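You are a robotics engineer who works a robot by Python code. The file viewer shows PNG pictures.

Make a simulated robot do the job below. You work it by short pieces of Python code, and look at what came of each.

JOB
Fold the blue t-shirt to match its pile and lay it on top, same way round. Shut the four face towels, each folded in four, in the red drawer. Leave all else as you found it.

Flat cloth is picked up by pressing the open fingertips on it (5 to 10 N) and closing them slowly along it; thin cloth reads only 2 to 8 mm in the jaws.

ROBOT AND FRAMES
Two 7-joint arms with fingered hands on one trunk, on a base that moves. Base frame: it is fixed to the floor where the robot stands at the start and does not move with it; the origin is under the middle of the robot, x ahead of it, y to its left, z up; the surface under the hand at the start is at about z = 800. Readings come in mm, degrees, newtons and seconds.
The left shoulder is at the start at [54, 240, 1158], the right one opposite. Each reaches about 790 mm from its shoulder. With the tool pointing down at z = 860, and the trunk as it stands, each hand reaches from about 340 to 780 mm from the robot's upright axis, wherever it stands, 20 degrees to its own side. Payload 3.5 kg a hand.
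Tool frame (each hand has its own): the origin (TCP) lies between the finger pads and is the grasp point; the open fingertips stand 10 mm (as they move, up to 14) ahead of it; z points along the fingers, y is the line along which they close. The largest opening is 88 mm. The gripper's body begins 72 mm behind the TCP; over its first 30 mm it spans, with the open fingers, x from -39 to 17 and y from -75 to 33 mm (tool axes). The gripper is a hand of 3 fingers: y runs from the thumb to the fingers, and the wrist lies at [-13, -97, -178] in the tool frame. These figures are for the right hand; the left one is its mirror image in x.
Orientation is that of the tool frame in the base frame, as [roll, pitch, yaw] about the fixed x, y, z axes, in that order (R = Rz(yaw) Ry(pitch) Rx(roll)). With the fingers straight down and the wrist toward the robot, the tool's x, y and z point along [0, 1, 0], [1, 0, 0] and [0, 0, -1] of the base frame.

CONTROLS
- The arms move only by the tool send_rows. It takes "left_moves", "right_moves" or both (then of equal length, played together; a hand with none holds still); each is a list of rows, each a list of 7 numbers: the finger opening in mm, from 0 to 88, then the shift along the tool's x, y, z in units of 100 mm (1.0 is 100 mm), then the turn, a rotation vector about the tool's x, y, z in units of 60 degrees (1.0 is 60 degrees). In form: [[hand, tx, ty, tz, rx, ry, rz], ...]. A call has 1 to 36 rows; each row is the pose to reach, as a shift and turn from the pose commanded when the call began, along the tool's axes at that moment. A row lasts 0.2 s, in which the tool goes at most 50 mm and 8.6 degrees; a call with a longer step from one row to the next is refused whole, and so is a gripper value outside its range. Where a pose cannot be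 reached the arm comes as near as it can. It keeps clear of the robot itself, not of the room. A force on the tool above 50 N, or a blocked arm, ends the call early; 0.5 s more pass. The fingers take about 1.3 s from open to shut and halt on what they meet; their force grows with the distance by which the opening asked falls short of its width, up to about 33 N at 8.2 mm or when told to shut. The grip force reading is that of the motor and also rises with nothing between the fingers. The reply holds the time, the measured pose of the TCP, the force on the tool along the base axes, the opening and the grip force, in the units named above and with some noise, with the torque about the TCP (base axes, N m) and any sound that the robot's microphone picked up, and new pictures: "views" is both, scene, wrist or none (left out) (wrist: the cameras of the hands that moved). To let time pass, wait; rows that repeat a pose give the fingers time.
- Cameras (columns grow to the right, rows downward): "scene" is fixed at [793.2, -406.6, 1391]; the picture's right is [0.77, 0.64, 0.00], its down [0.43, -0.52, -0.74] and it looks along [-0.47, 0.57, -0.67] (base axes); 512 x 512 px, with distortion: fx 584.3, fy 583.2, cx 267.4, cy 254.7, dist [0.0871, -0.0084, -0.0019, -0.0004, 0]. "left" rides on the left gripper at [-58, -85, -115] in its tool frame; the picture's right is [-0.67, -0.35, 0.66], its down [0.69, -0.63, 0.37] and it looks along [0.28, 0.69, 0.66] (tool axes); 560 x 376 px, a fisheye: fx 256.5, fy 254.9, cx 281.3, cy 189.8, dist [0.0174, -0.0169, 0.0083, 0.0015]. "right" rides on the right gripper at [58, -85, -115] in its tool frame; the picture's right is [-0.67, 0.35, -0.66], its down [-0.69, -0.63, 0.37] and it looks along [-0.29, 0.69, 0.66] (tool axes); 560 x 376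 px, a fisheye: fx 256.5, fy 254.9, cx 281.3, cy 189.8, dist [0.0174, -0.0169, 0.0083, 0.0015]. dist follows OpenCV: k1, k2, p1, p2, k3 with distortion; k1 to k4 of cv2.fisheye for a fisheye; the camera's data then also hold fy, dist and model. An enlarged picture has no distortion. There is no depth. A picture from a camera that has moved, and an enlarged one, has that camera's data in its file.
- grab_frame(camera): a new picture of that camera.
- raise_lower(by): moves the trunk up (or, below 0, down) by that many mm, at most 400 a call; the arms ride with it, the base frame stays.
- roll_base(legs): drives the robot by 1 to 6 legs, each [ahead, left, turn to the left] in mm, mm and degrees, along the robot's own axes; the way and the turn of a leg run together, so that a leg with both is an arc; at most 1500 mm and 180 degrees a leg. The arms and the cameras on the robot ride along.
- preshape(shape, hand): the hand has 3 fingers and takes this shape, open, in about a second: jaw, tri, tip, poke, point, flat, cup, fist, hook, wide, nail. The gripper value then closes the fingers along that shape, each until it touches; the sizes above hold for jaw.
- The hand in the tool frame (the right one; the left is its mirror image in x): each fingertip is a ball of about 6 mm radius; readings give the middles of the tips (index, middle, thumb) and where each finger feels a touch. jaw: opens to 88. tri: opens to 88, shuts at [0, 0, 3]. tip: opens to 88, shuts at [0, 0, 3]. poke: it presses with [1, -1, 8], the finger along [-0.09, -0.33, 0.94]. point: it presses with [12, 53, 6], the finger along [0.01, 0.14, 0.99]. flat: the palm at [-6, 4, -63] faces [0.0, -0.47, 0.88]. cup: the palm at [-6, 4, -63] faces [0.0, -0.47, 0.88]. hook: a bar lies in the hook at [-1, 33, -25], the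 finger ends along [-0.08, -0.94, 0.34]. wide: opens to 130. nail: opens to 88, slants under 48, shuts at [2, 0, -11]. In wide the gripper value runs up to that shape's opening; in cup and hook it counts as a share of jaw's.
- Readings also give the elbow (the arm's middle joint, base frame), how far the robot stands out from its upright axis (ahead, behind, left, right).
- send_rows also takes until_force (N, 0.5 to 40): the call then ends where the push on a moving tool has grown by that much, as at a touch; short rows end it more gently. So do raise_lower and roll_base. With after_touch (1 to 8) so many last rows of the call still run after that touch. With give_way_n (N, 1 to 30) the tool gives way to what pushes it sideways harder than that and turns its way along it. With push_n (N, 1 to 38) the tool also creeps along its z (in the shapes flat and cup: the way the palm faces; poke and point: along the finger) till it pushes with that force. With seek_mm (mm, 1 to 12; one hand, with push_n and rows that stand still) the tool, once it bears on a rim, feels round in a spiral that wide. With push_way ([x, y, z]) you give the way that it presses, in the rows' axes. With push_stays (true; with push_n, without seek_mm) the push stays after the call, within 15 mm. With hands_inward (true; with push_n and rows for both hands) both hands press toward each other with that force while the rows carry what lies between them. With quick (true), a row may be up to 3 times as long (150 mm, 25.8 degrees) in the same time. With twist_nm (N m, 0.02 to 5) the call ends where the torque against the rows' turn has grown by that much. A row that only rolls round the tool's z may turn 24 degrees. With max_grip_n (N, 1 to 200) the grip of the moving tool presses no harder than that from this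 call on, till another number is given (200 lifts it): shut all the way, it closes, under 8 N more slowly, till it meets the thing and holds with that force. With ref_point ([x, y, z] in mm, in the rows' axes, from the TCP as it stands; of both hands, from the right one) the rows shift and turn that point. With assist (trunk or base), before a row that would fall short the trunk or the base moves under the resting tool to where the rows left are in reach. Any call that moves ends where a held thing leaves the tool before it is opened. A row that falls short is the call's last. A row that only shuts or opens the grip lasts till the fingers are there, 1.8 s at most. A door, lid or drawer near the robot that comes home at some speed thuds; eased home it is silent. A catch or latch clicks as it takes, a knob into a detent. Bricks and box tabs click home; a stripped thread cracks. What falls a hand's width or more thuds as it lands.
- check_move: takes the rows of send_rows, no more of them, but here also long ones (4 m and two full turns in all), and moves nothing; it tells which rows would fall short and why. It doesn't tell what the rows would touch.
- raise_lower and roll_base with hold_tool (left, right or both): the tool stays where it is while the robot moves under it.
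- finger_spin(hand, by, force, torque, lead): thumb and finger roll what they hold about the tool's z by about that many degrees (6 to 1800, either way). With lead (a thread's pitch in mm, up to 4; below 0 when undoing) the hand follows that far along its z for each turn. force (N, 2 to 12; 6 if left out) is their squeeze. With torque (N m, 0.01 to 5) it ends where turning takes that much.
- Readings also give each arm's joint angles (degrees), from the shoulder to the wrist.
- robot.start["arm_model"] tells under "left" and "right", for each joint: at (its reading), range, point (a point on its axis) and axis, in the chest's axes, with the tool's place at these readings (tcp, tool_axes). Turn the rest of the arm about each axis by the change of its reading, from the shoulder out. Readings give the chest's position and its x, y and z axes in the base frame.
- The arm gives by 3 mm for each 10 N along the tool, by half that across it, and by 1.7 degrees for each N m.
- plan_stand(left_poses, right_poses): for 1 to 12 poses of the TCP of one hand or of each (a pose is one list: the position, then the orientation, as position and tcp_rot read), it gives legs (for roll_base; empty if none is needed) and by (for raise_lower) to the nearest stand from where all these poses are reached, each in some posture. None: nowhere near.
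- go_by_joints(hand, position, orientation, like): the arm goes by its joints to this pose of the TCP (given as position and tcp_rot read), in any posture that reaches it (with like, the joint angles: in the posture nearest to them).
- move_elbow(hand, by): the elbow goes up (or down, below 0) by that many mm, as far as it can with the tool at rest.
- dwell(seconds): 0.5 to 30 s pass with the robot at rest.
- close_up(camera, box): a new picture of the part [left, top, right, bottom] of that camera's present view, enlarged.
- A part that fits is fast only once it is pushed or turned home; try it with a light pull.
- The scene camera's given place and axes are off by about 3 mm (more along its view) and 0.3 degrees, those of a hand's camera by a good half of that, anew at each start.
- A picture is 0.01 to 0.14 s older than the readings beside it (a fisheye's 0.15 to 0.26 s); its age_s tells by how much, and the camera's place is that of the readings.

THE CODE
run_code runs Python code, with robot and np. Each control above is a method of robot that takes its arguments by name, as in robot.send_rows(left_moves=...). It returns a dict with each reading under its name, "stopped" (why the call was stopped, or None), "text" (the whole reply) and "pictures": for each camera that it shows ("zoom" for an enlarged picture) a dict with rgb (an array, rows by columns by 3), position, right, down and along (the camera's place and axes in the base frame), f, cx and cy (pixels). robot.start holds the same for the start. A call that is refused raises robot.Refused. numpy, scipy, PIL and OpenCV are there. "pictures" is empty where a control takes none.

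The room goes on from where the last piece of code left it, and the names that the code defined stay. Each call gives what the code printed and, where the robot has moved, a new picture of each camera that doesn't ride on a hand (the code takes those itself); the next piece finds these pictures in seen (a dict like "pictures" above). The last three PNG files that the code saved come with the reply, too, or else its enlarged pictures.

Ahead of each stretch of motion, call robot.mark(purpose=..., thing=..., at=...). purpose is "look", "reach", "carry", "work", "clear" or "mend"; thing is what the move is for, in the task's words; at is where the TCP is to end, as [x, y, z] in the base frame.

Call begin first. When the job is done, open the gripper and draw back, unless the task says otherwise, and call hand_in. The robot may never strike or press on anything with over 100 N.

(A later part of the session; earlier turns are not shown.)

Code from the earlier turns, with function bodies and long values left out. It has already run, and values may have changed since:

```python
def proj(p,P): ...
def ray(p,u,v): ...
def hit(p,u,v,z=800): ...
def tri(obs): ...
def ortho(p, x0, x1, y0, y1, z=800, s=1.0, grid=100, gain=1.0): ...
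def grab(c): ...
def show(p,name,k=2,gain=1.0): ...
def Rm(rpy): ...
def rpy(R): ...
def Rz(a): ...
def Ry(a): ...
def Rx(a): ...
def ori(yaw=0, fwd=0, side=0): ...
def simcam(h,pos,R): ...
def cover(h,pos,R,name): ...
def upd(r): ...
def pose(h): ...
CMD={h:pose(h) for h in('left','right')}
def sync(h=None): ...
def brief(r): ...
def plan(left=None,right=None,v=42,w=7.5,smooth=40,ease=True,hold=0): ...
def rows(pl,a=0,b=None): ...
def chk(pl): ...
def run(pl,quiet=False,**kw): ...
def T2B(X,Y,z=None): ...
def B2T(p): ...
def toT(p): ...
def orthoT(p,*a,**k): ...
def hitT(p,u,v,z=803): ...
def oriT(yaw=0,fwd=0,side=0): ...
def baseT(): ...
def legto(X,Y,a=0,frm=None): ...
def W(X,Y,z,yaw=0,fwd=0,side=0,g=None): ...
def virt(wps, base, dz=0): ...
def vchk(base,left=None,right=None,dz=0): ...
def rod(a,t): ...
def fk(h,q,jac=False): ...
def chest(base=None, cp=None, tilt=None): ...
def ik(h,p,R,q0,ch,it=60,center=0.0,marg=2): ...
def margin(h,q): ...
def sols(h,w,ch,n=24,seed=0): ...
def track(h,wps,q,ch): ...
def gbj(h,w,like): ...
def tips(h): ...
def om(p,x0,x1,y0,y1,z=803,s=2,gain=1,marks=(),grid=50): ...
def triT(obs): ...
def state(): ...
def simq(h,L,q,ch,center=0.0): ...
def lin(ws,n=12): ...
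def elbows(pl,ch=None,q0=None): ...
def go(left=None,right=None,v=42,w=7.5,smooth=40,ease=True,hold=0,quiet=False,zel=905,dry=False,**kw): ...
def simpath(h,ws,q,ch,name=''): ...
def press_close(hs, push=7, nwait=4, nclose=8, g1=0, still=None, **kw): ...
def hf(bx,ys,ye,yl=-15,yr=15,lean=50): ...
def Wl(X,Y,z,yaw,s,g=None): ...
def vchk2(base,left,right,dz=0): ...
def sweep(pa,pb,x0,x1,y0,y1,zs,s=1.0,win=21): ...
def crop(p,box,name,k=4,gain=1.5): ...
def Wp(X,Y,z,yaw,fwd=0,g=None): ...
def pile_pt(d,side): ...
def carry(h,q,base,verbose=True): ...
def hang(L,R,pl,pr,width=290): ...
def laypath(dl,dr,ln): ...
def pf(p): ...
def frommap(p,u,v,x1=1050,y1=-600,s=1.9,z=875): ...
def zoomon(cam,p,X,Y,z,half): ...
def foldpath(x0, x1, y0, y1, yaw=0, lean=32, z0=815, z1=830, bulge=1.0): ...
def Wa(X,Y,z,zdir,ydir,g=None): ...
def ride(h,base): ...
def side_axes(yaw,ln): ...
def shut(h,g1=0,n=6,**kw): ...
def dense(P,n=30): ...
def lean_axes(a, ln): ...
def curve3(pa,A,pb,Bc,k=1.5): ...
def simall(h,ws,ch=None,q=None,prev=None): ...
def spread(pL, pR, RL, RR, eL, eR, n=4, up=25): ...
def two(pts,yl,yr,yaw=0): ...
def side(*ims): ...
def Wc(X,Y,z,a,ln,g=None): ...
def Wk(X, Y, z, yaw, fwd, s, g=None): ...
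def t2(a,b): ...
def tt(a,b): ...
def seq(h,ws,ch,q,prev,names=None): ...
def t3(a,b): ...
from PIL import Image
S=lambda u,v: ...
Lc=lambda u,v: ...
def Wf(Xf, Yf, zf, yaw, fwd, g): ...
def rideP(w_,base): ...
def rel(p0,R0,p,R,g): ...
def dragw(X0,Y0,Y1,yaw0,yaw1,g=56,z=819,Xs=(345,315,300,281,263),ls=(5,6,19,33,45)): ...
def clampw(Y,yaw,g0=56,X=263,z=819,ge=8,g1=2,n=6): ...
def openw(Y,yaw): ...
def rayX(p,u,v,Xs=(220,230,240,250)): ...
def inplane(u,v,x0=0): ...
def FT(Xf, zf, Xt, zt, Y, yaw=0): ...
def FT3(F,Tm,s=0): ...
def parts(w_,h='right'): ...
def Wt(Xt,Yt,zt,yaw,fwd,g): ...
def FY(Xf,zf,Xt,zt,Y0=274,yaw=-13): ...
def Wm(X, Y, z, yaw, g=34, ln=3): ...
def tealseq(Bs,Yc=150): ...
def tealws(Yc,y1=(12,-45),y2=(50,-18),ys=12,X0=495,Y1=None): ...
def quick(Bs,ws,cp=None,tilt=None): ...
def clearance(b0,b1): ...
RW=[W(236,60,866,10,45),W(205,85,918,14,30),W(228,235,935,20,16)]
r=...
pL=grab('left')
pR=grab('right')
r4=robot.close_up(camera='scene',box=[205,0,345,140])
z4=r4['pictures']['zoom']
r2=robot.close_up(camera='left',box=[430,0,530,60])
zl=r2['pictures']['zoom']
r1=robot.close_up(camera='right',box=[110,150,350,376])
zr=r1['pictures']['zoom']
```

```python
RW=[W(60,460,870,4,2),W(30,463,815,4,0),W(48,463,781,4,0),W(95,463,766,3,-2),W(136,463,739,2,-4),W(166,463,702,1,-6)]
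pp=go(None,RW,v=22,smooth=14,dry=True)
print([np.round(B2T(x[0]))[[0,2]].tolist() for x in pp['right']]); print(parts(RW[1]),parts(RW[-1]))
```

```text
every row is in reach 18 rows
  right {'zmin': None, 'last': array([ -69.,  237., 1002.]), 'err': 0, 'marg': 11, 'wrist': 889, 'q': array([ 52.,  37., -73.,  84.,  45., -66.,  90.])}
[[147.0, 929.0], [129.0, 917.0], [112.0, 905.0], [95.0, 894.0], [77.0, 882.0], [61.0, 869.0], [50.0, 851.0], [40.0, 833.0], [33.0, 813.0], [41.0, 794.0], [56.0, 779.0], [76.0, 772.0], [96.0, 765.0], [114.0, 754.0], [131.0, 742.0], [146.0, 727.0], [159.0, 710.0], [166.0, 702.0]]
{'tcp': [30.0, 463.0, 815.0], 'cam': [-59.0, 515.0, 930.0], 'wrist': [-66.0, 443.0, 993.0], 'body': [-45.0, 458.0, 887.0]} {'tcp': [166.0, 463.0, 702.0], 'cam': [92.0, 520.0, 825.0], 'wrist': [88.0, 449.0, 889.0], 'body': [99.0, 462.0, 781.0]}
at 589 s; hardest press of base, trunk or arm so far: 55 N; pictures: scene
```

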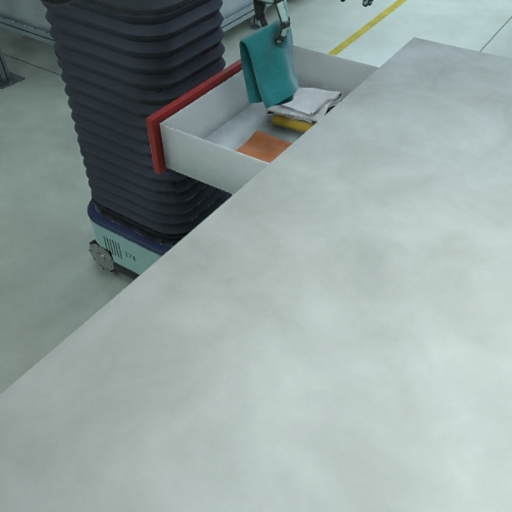

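```python
robot.mark(purpose='carry',thing='teal face towel (onto the orange one in the red drawer)',at=T2B(166,463,702).tolist())
r=go(None,[W(62,460,872,4,2),W(32,463,808,4,0)],v=28,smooth=25)
r4=robot.close_up(camera='scene',box=[175,40,315,180]); z4=r4['pictures']['zoom']; show(z4,'c.png',2,1.3)
pL=grab('left'); pR=grab('right'); show(pR,'b.png',2,1.5)
for z in(690,700): print(z)
```

```text
t=591.5 stop=None
 L p=[44.0, 822.6, 890.4] rot=[172.0, 0.2, 79.8] F=[0.1, 2.2, -1.1] open=60.0 gf=0.0
 R p=[-20.8, 463.6, 807.9] rot=[-179.8, -0.2, 100.5] F=[1.8, -2.3, 2.7] open=7.4 gf=9.2
 right joints allow a turn about the tool's z of: [40.0, -70.0]
 hardest press of base, trunk or arm so far: 55 N
 stops so far: 2
690
700
at 592 s; hardest press of base, trunk or arm so far: 55 N; pictures: scene, c.png, b.png
```

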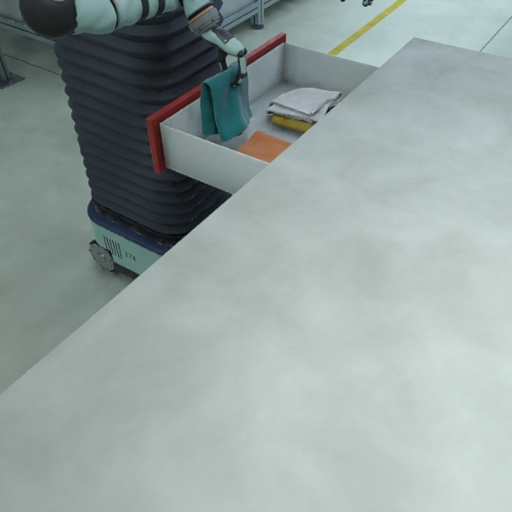

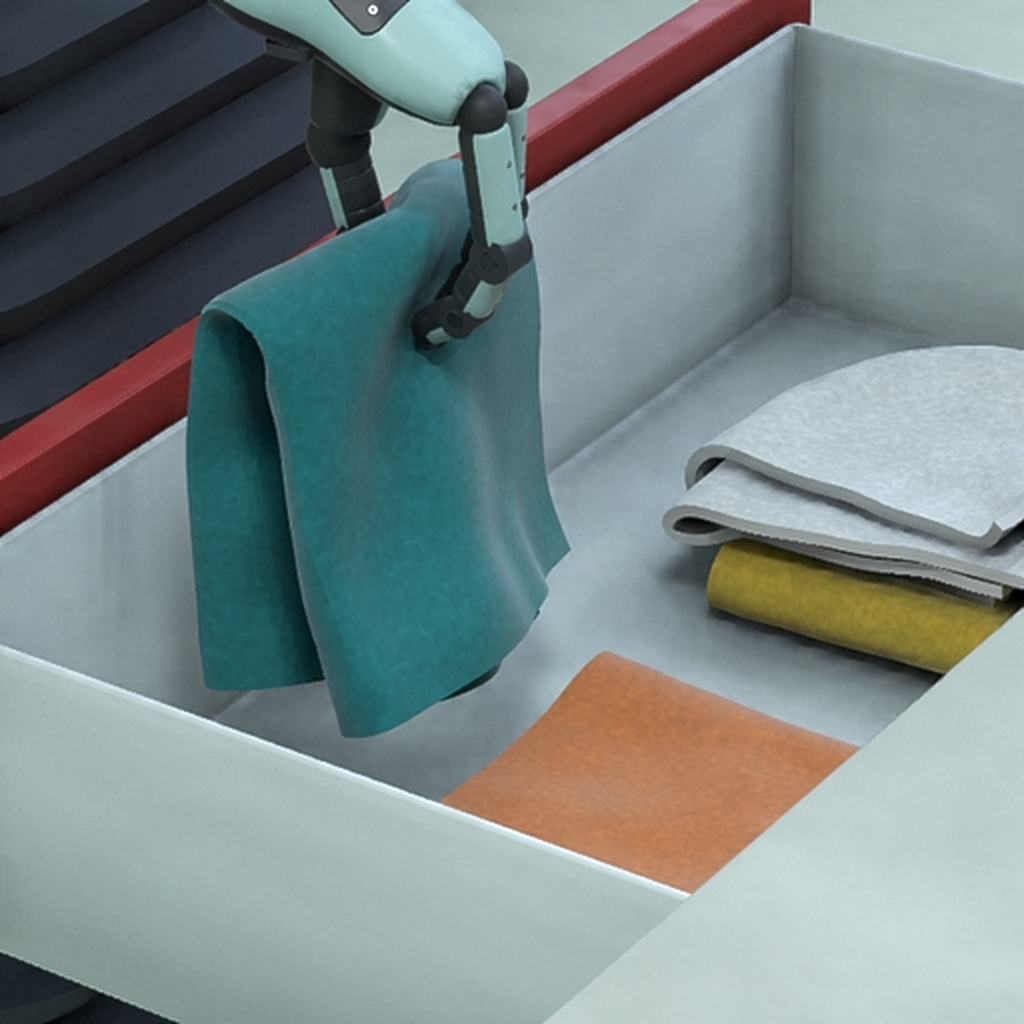

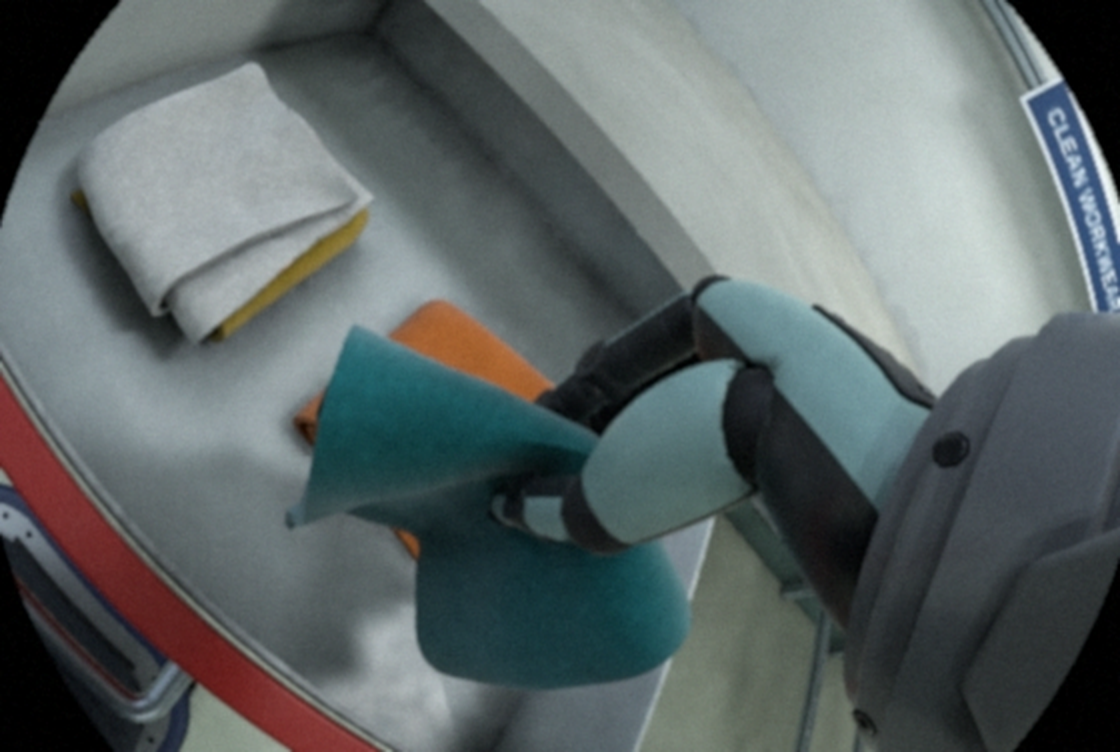

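```python
RW=[W(50,463,782,4,0),W(95,463,766,3,-2),W(136,463,739,2,-4),W(168,463,703,1,-6)]
r=go(None,RW,v=20,smooth=12)
r4=robot.close_up(camera='scene',box=[200,70,340,200]); z4=r4['pictures']['zoom']; show(z4,'c.png',2,1.3)
pL=grab('left'); pR=grab('right'); show(pR,'b.png',2,1.5)
r2=robot.close_up(camera='left',box=[430,10,560,170]); zl=r2['pictures']['zoom']; show(zl,'a.png',2,1.3)
```

```text
t=597.9 stop=None
 L p=[43.9, 822.7, 890.4] rot=[172.0, 0.2, 79.8] F=[0.1, 0.6, 0.6] open=60.0 gf=0.1
 R p=[114.7, 478.7, 702.9] rot=[-173.9, 0.0, 97.6] F=[-0.1, -2.3, 1.4] open=2.4 gf=1.9
 right joints allow a turn about the tool's z of: [100.0, -40.0]
 hardest press of base, trunk or arm so far: 55 N
 stops so far: 2
at 598 s; hardest press of base, trunk or arm so far: 55 N; pictures: scene, c.png, b.png, a.png
```

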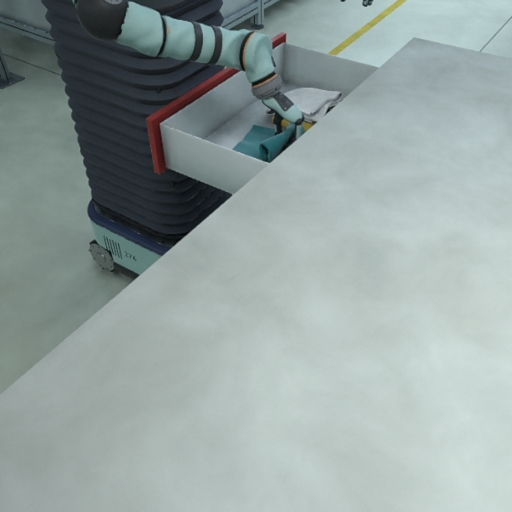

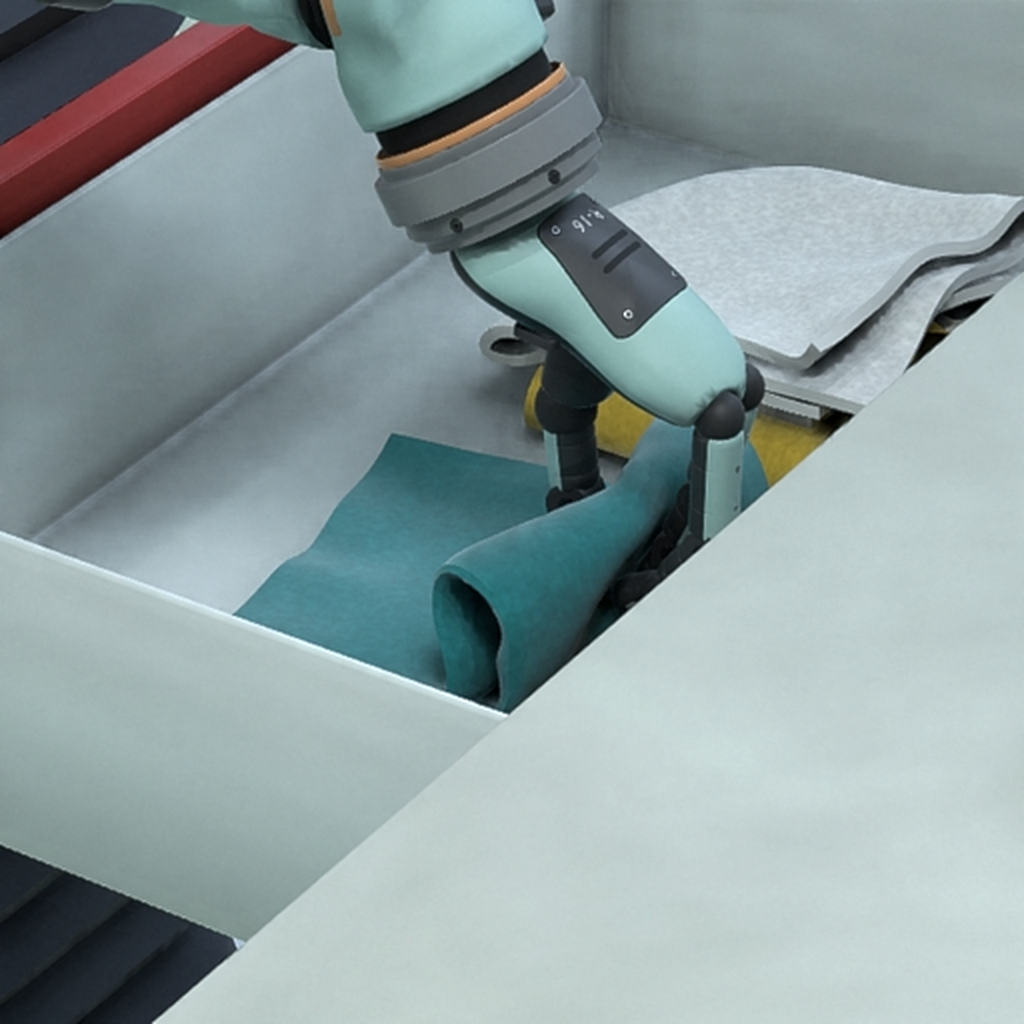

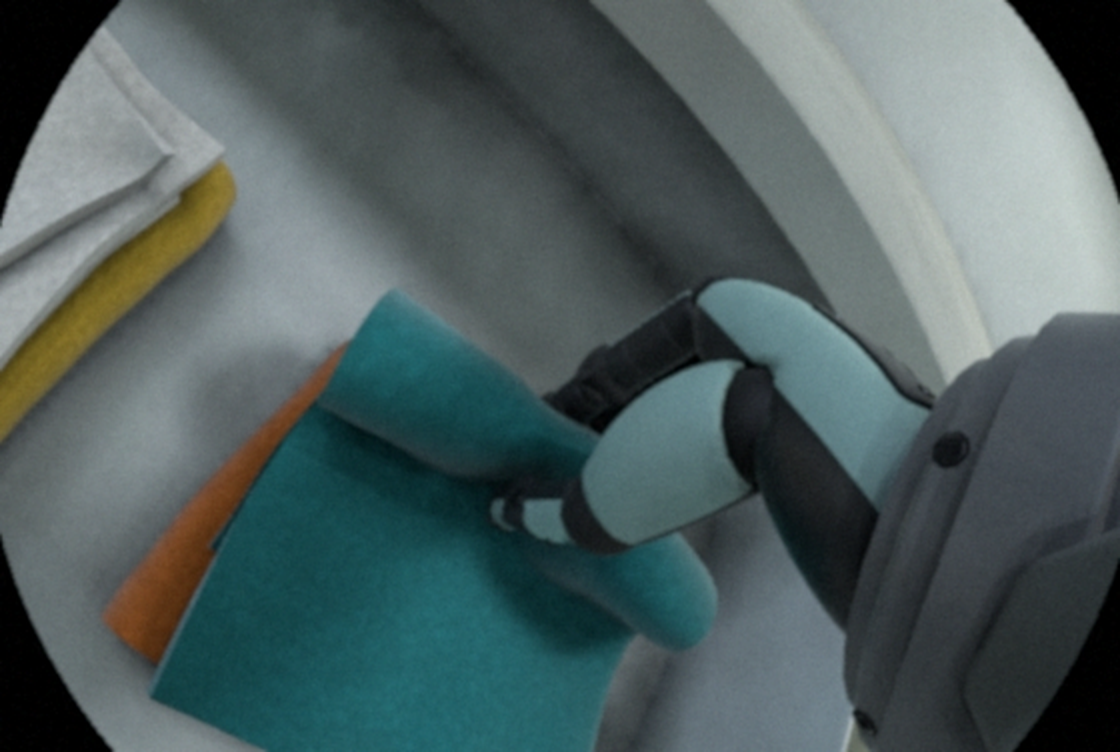

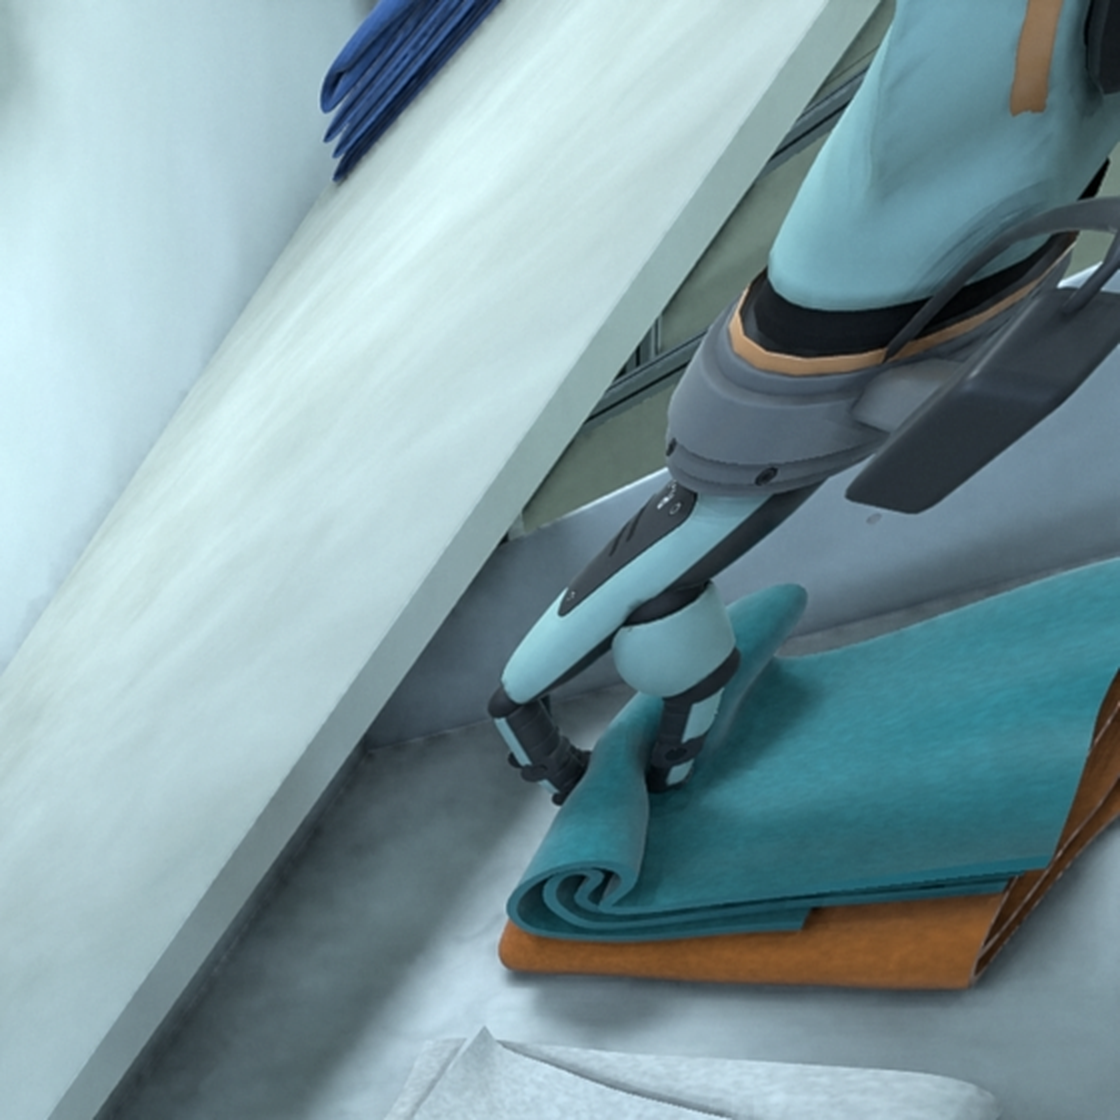

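```python
robot.mark(purpose='clear',thing='teal face towel',at=T2B(110,440,835).tolist())
relp=[(172,702,14,-5),(180,701,24,-3),(190,700,30,0),(199,699,30,3),(207,699,30,6),(208,712,30,6),(203,735,30,6),(185,765,30,7),(160,795,30,8),(135,820,30,9),(110,835,30,10)]
pp={'right':[W(X,463 if z<750 else 463-(z-750)*0.25,z,1,ln,g=g) for X,z,g,ln in relp]}
print(chk(pp),elbows(pp)); r=run(pp)
r4=robot.close_up(camera='scene',box=[200,70,340,200]); z4=r4['pictures']['zoom']; show(z4,'c.png',2,1.3)
pL=grab('left'); pR=grab('right'); show(pR,'b.png',2,1.5)
r2=robot.close_up(camera='left',box=[450,30,560,160]); zl=r2['pictures']['zoom']; show(zl,'a.png',2,1.3)
```

```text
every row is in reach {'right': {'zmin': None, 'last': array([-116.,  159., 1025.]), 'err': 0, 'marg': 20, 'wrist': 866, 'q': array([ 44.,  54., -63., 124.,  36., -90., 107.])}}
t=600.8 stop=None
 L p=[44.2, 822.6, 890.2] rot=[172.0, 0.2, 79.8] F=[-2.1, 0.4, -0.8] open=60.0 gf=0.1
 R p=[59.0, 450.8, 834.6] rot=[169.9, -0.1, 97.5] F=[0.7, -2.8, 0.7] open=28.3 gf=0.1
 right joints allow a turn about the tool's z of: [80.0, -70.0]
 hardest press of base, trunk or arm so far: 55 N
 stops so far: 2
at 601 s; hardest press of base, trunk or arm so far: 55 N; pictures: scene, c.png, b.png, a.png
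```

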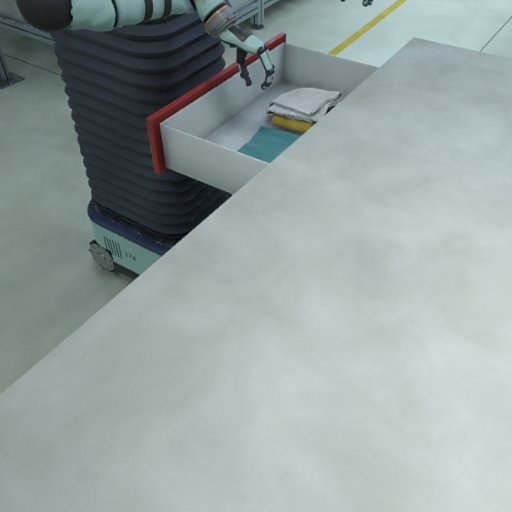

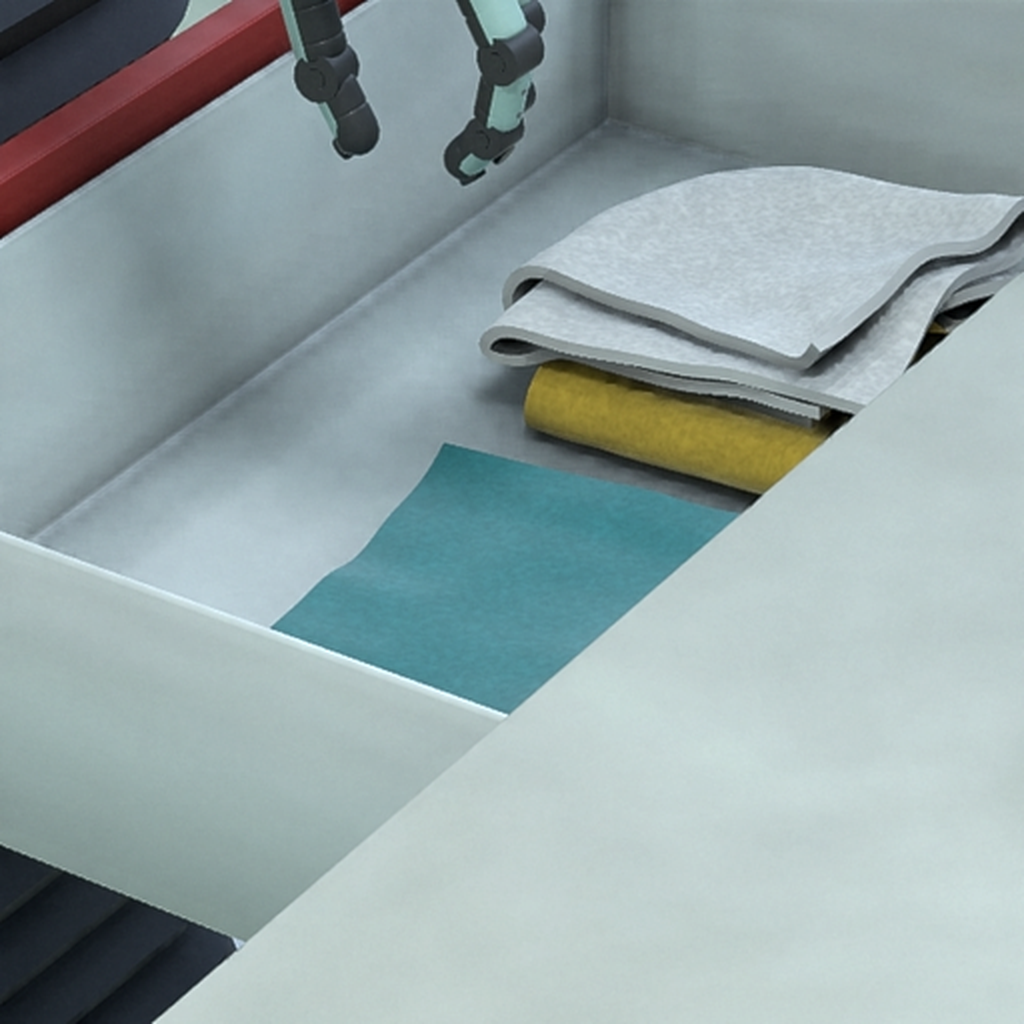

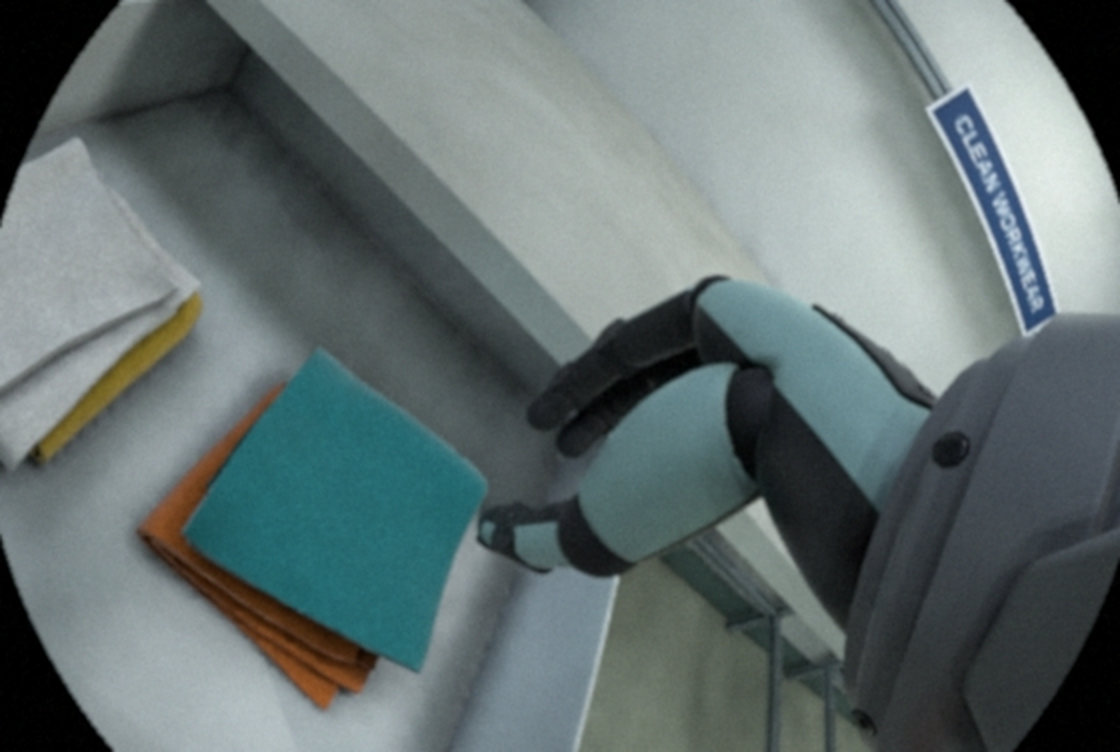

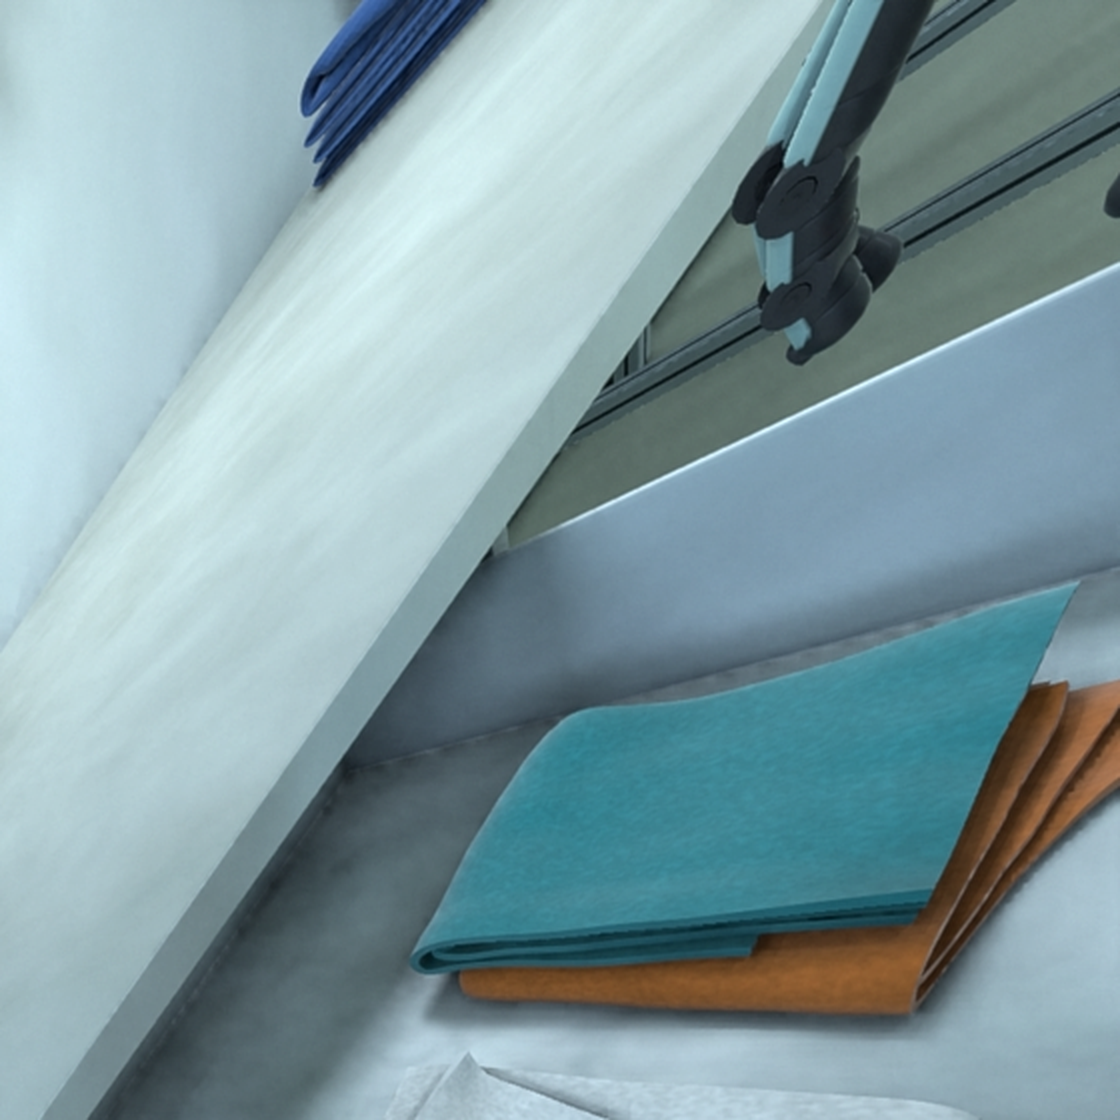

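```python
r1=robot.close_up(camera='right',box=[60,165,260,365]); zr=r1['pictures']['zoom']; show(zr,'b.png',2,1.8)
print('top corner',triT([(zl,933/2,890/2),(pR,187/2,535/2),(z4,445/2,445/2)]))
print('right near corner',triT([(zl,1078/2,583/2),(pR,418/2,672/2)]))
print('left spine end',triT([(zl,415/2,960/2),(pR,318/2,348/2)]))
def atY(p,u,v,Y):
    o=B2T(p['position']); a=B2T(hit(p,u,v,600)); d=a-o; return np.round(o+d*(Y-o[1])/d[1]).tolist()
for Y in(520,528): print(Y,'lower half corner',atY(zl,755/2,945/2,Y),'top',atY(zl,933/2,890/2,Y),'2nd',atY(zl,920/2,915/2,Y),'spine',atY(zl,412/2,962/2,Y))
om(pR,0,260,330,580,z=690,s=3,gain=1.6).save('c.png')
```

```text
top corner (array([ 68.9, 511. , 693.1]), [0.5, 0.5, 0.2])
right near corner (array([ 85.4, 384.1, 697. ]), [0.4, 0.4])
left spine end (array([211.1, 532.1, 684. ]), [0.1, 0.1])
520 lower half corner [100.0, 520.0, 678.0] top [67.0, 520.0, 703.0] 2nd [67.0, 520.0, 692.0] spine [222.0, 520.0, 667.0]
528 lower half corner [98.0, 528.0, 688.0] top [66.0, 528.0, 712.0] 2nd [66.0, 528.0, 701.0] spine [216.0, 528.0, 677.0]
at 601 s; hardest press of base, trunk or arm so far: 55 N; pictures: b.png, c.png
```

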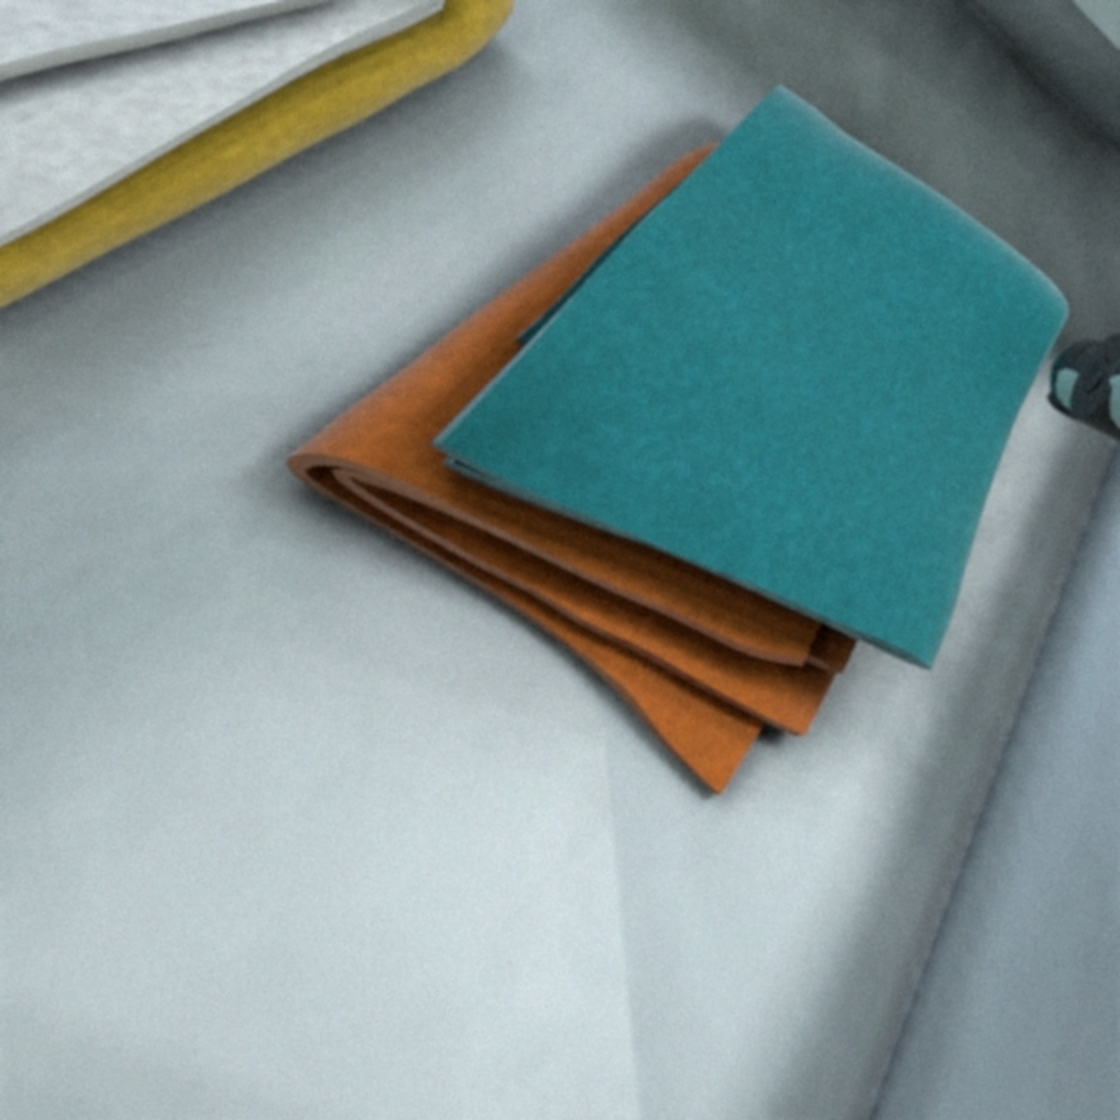

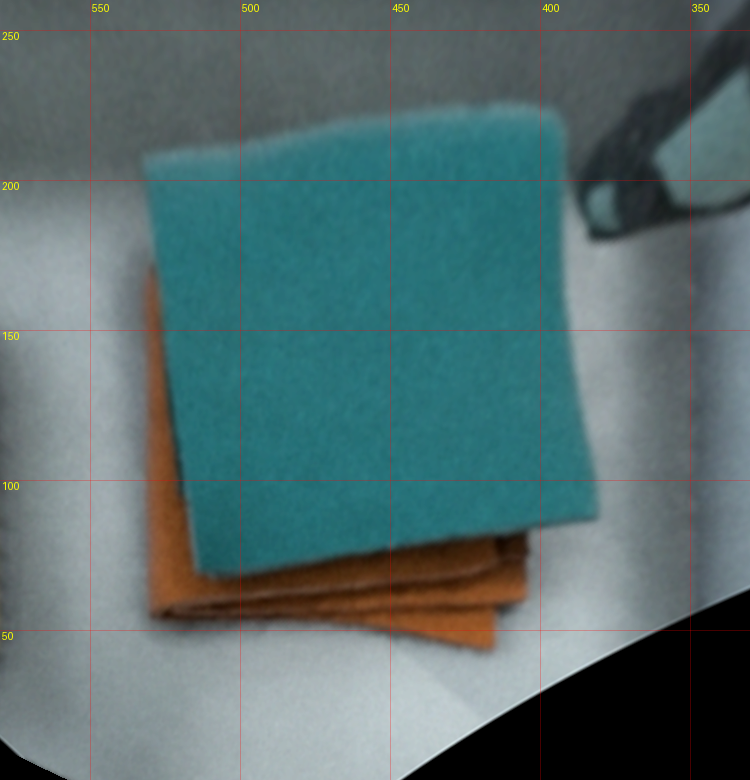

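```python
for P_ in((211,532,684),(100,520,680),(69,511,693)): print(np.round(proj(pL,T2B(*P_))[:2]),np.round(proj(pR,T2B(*P_))[:2]))
r2=robot.close_up(camera='left',box=[470,95,550,150]); zl2=r2['pictures']['zoom']; show(zl2,'a.png',2,1.8)
r1=robot.close_up(camera='right',box=[80,200,150,290]); zr2=r1['pictures']['zoom']; show(zr2,'b.png',2,2.2)
```

```text
[461. 104.] [159. 174.]
[529. 115.] [104. 243.]
[551. 109.] [ 93. 268.]
at 601 s; hardest press of base, trunk or arm so far: 55 N; pictures: a.png, b.png
```

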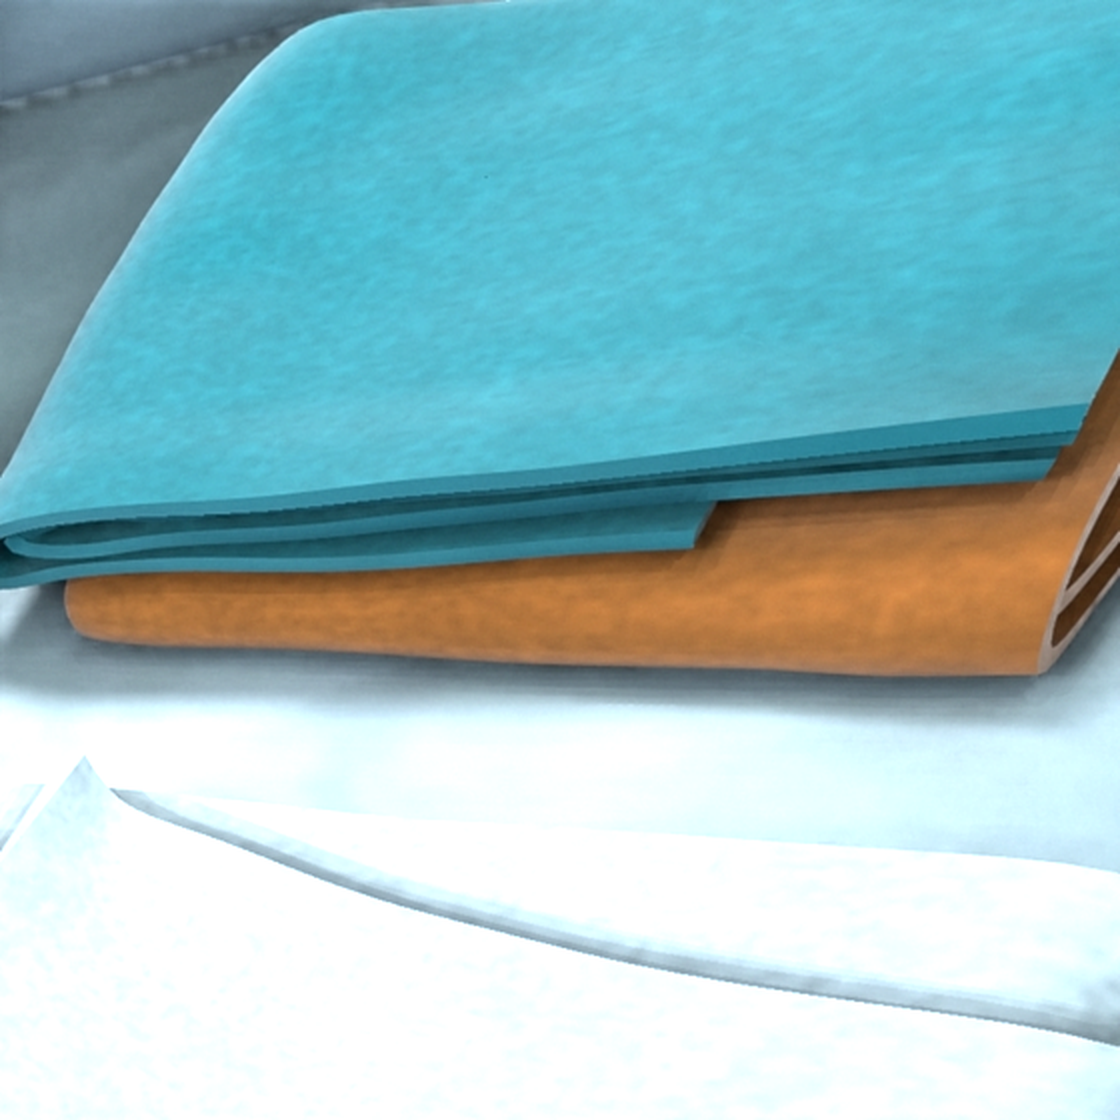

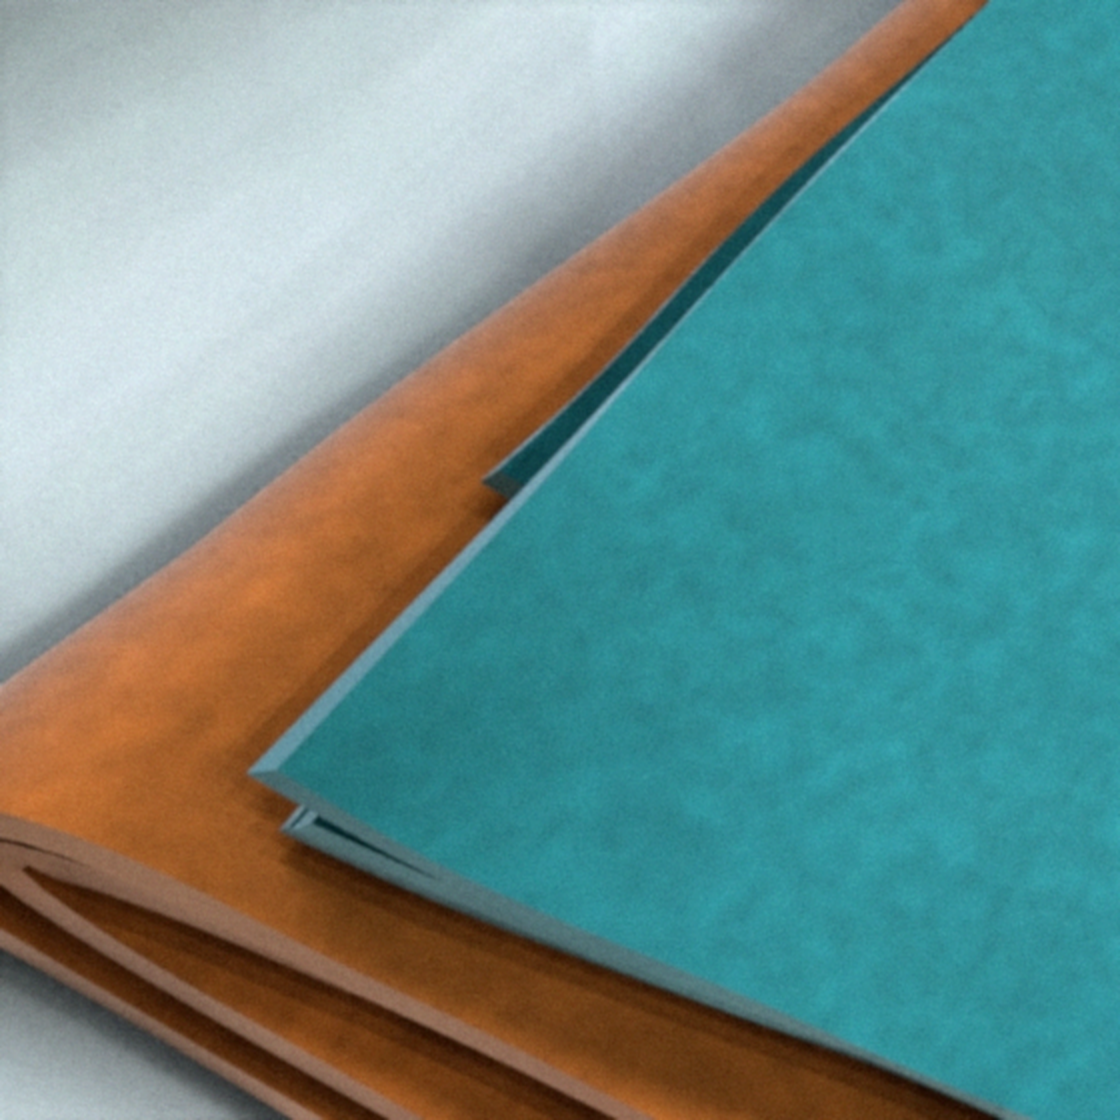

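```python
robot.mark(purpose='reach',thing='red drawer handle',at=T2B(-110,562,681).tolist())
r=upd(robot.roll_base(legs=[legto(-562,565,0)])); brief(r); sync(); state()
RW=[W(-135,500,815,0,22,g=30),W(-143,562,738,0,30,g=30)]
go(None,RW,smooth=30,dry=True)
r=go(None,RW,smooth=30)
pR=grab('right'); show(pR,'b.png',2,1.6)
from PIL import ImageDraw
I=Image.open('b.png'); D=ImageDraw.Draw(I)
for Y in(497,563,629):
    u,v,_=proj(pR,T2B(-113,Y,687)); D.ellipse([2*u-5,2*v-5,2*u+5,2*v+5],outline=(0,255,0),width=2)
I.save('b.png')
```

```text
t=602.9 stop=None
 L p=[-173.1, 767.0, 891.3] rot=[171.9, 0.2, 80.4] F=[-0.5, 0.7, 0.5] open=60.0 gf=0.0
 R p=[-154.1, 395.6, 835.7] rot=[169.9, -0.1, 98.1] F=[2.2, -1.2, 1.4] open=28.3 gf=0.1
 hardest press of base, trunk or arm so far: 55 N
 stops so far: 2
base [-564.5  568.5    0.1] chest local [   7.9   -1.  1167.7] tilt 6.8 travel [-244.0, 211.0] out [540.0, 260.0, 550.0, 510.0]
  left T [-85.2 781.7 891.3] elbow [-386.7 1041.5 1018. ] [29.1, 58.0, -31.0, 123.5, 55.1, -76.2, 63.2]
  right T [-108.3  410.5  835.7] elbow [-329.1  124.  1028. ] [44.8, 54.1, -64.1, 124.3, 36.0, -90.4, 108.3]
every row is in reach 6 rows
  right {'zmin': None, 'last': array([-345.,  273.,  918.]), 'err': 0, 'marg': 20, 'wrist': 844, 'q': array([  38.,   20.,  -82.,   96.,   -4., -101.,  129.])}
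t=604.7 stop=None
 L p=[-171.4, 767.7, 890.3] rot=[172.0, 0.2, 80.4] F=[0.1, 0.0, -0.1] open=60.0 gf=0.1
 R p=[-204.9, 542.6, 737.7] rot=[150.0, -0.1, 96.2] F=[0.6, -1.8, 2.8] open=28.3 gf=0.0
 right joints allow a turn about the tool's z of: [50.0, -190.0]
 hardest press of base, trunk or arm so far: 55 N
 stops so far: 2
at 605 s; hardest press of base, trunk or arm so far: 55 N; pictures: scene, b.png
```

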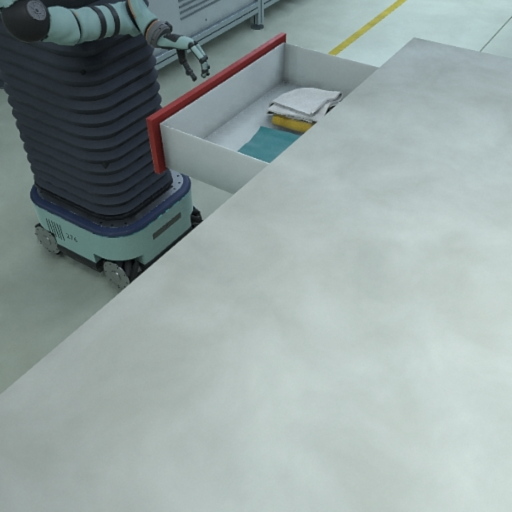

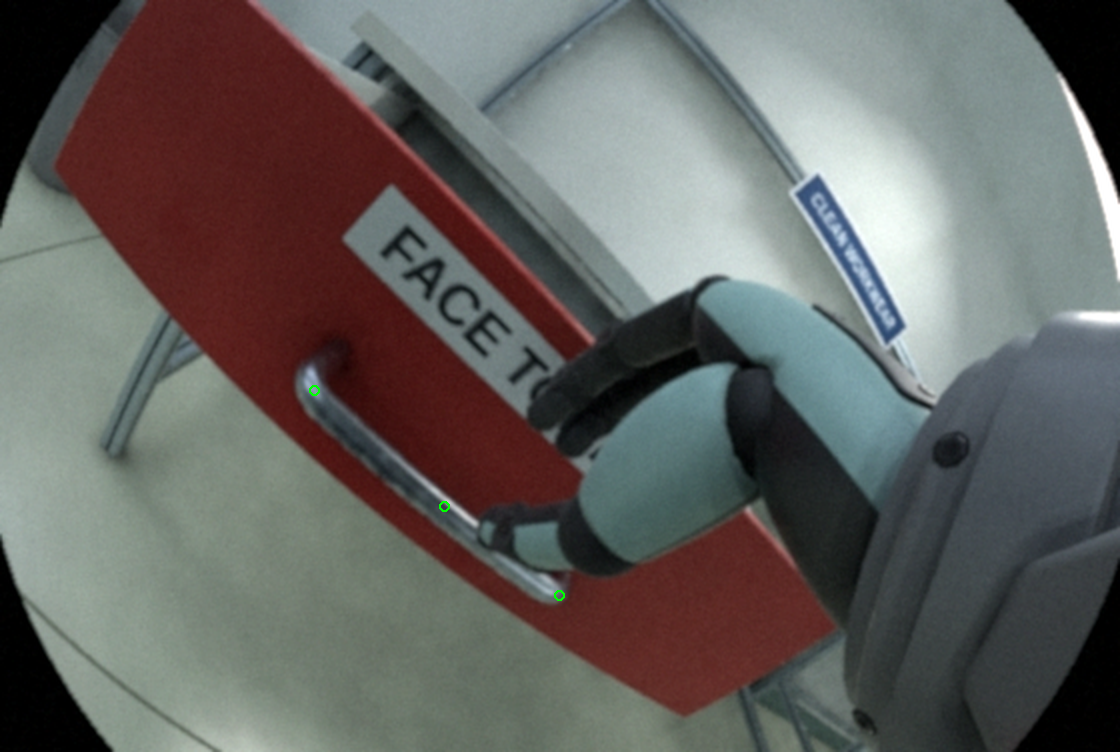

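```python
r=go(None,[W(-109,562,680,0,30,g=26)],v=24)
r=shut('right',2,4,max_grip_n=20); sync('right'); print(B2T(CMD['right'][0]))
b=baseT()
robot.mark(purpose='work',thing='red drawer (push shut)',at=T2B(228,562,679).tolist())
r=upd(robot.roll_base(legs=[legto(b[0]+258,b[1],b[2])],until_force=14)); brief(r); sync(); state()
pL=grab('left'); show(pL,'a.png',2,1.2); pR=grab('right'); show(pR,'b.png',2,1.6)
```

```text
t=605.9 stop=None
 L p=[-171.3, 768.0, 890.3] rot=[172.0, 0.2, 80.4] F=[0.0, 1.5, -0.1] open=60.0 gf=0.1
 R p=[-171.8, 546.5, 679.6] rot=[150.0, -0.1, 96.8] F=[0.1, -3.7, 1.5] open=25.7 gf=0.0
 right joints allow a turn about the tool's z of: [60.0, -220.0]
 hardest press of base, trunk or arm so far: 55 N
 stops so far: 2
t=608.1 stop=None
 L p=[-171.1, 768.0, 890.2] rot=[172.0, 0.3, 80.4] F=[0.6, 1.3, 1.8] open=60.0 gf=0.1
 R p=[-171.6, 546.2, 677.7] rot=[150.1, 0.0, 96.8] F=[-1.3, -4.1, -0.1] open=6.2 gf=19.5
 right_touch: [[4.7, 6.4, -4.0], [-9.8, 4.4, -2.4], [0.2, -3.8, -4.4]]
 right joints allow a turn about the tool's z of: [60.0, -220.0]
 hardest press of base, trunk or arm so far: 55 N
 stops so far: 2
[[5.0, 5.3, 2.3], [-8.9, 5.9, 0.7], [0.3, -5.9, 0.7]]
[-108.7  562.1  677.7]
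t=618.3 stop=None
 L p=[84.9, 801.0, 890.2] rot=[172.0, 0.2, 80.8] F=[-0.8, 0.2, -1.5] open=60.0 gf=0.1
 R p=[87.0, 578.2, 678.3] rot=[150.0, 0.0, 97.2] F=[-0.3, -3.6, -1.8] open=3.8 gf=6.5
 right_touch: [[5.5, 4.8, -4.4], -, [0.3, -4.4, -4.8]]
 hardest press of base, trunk or arm so far: 55 N
 stops so far: 2
base [-304.1  568.     0.5] chest local [  10.     0.1 1167.6] tilt 7.0 travel [-244.0, 211.0] out [540.0, 260.0, 550.0, 340.0]
  left T [175.  786.2 890.2] elbow [-130.7 1043.5 1018. ] [29.1, 58.0, -31.0, 123.5, 55.2, -76.2, 63.2]
  right T [151.9 564.6 678.3] elbow [-69.5 299.8 921. ] [41.5, 15.6, -86.7, 78.2, -7.9, -89.0, 135.6]
at 618 s; hardest press of base, trunk or arm so far: 55 N; pictures: scene, a.png, b.png
```

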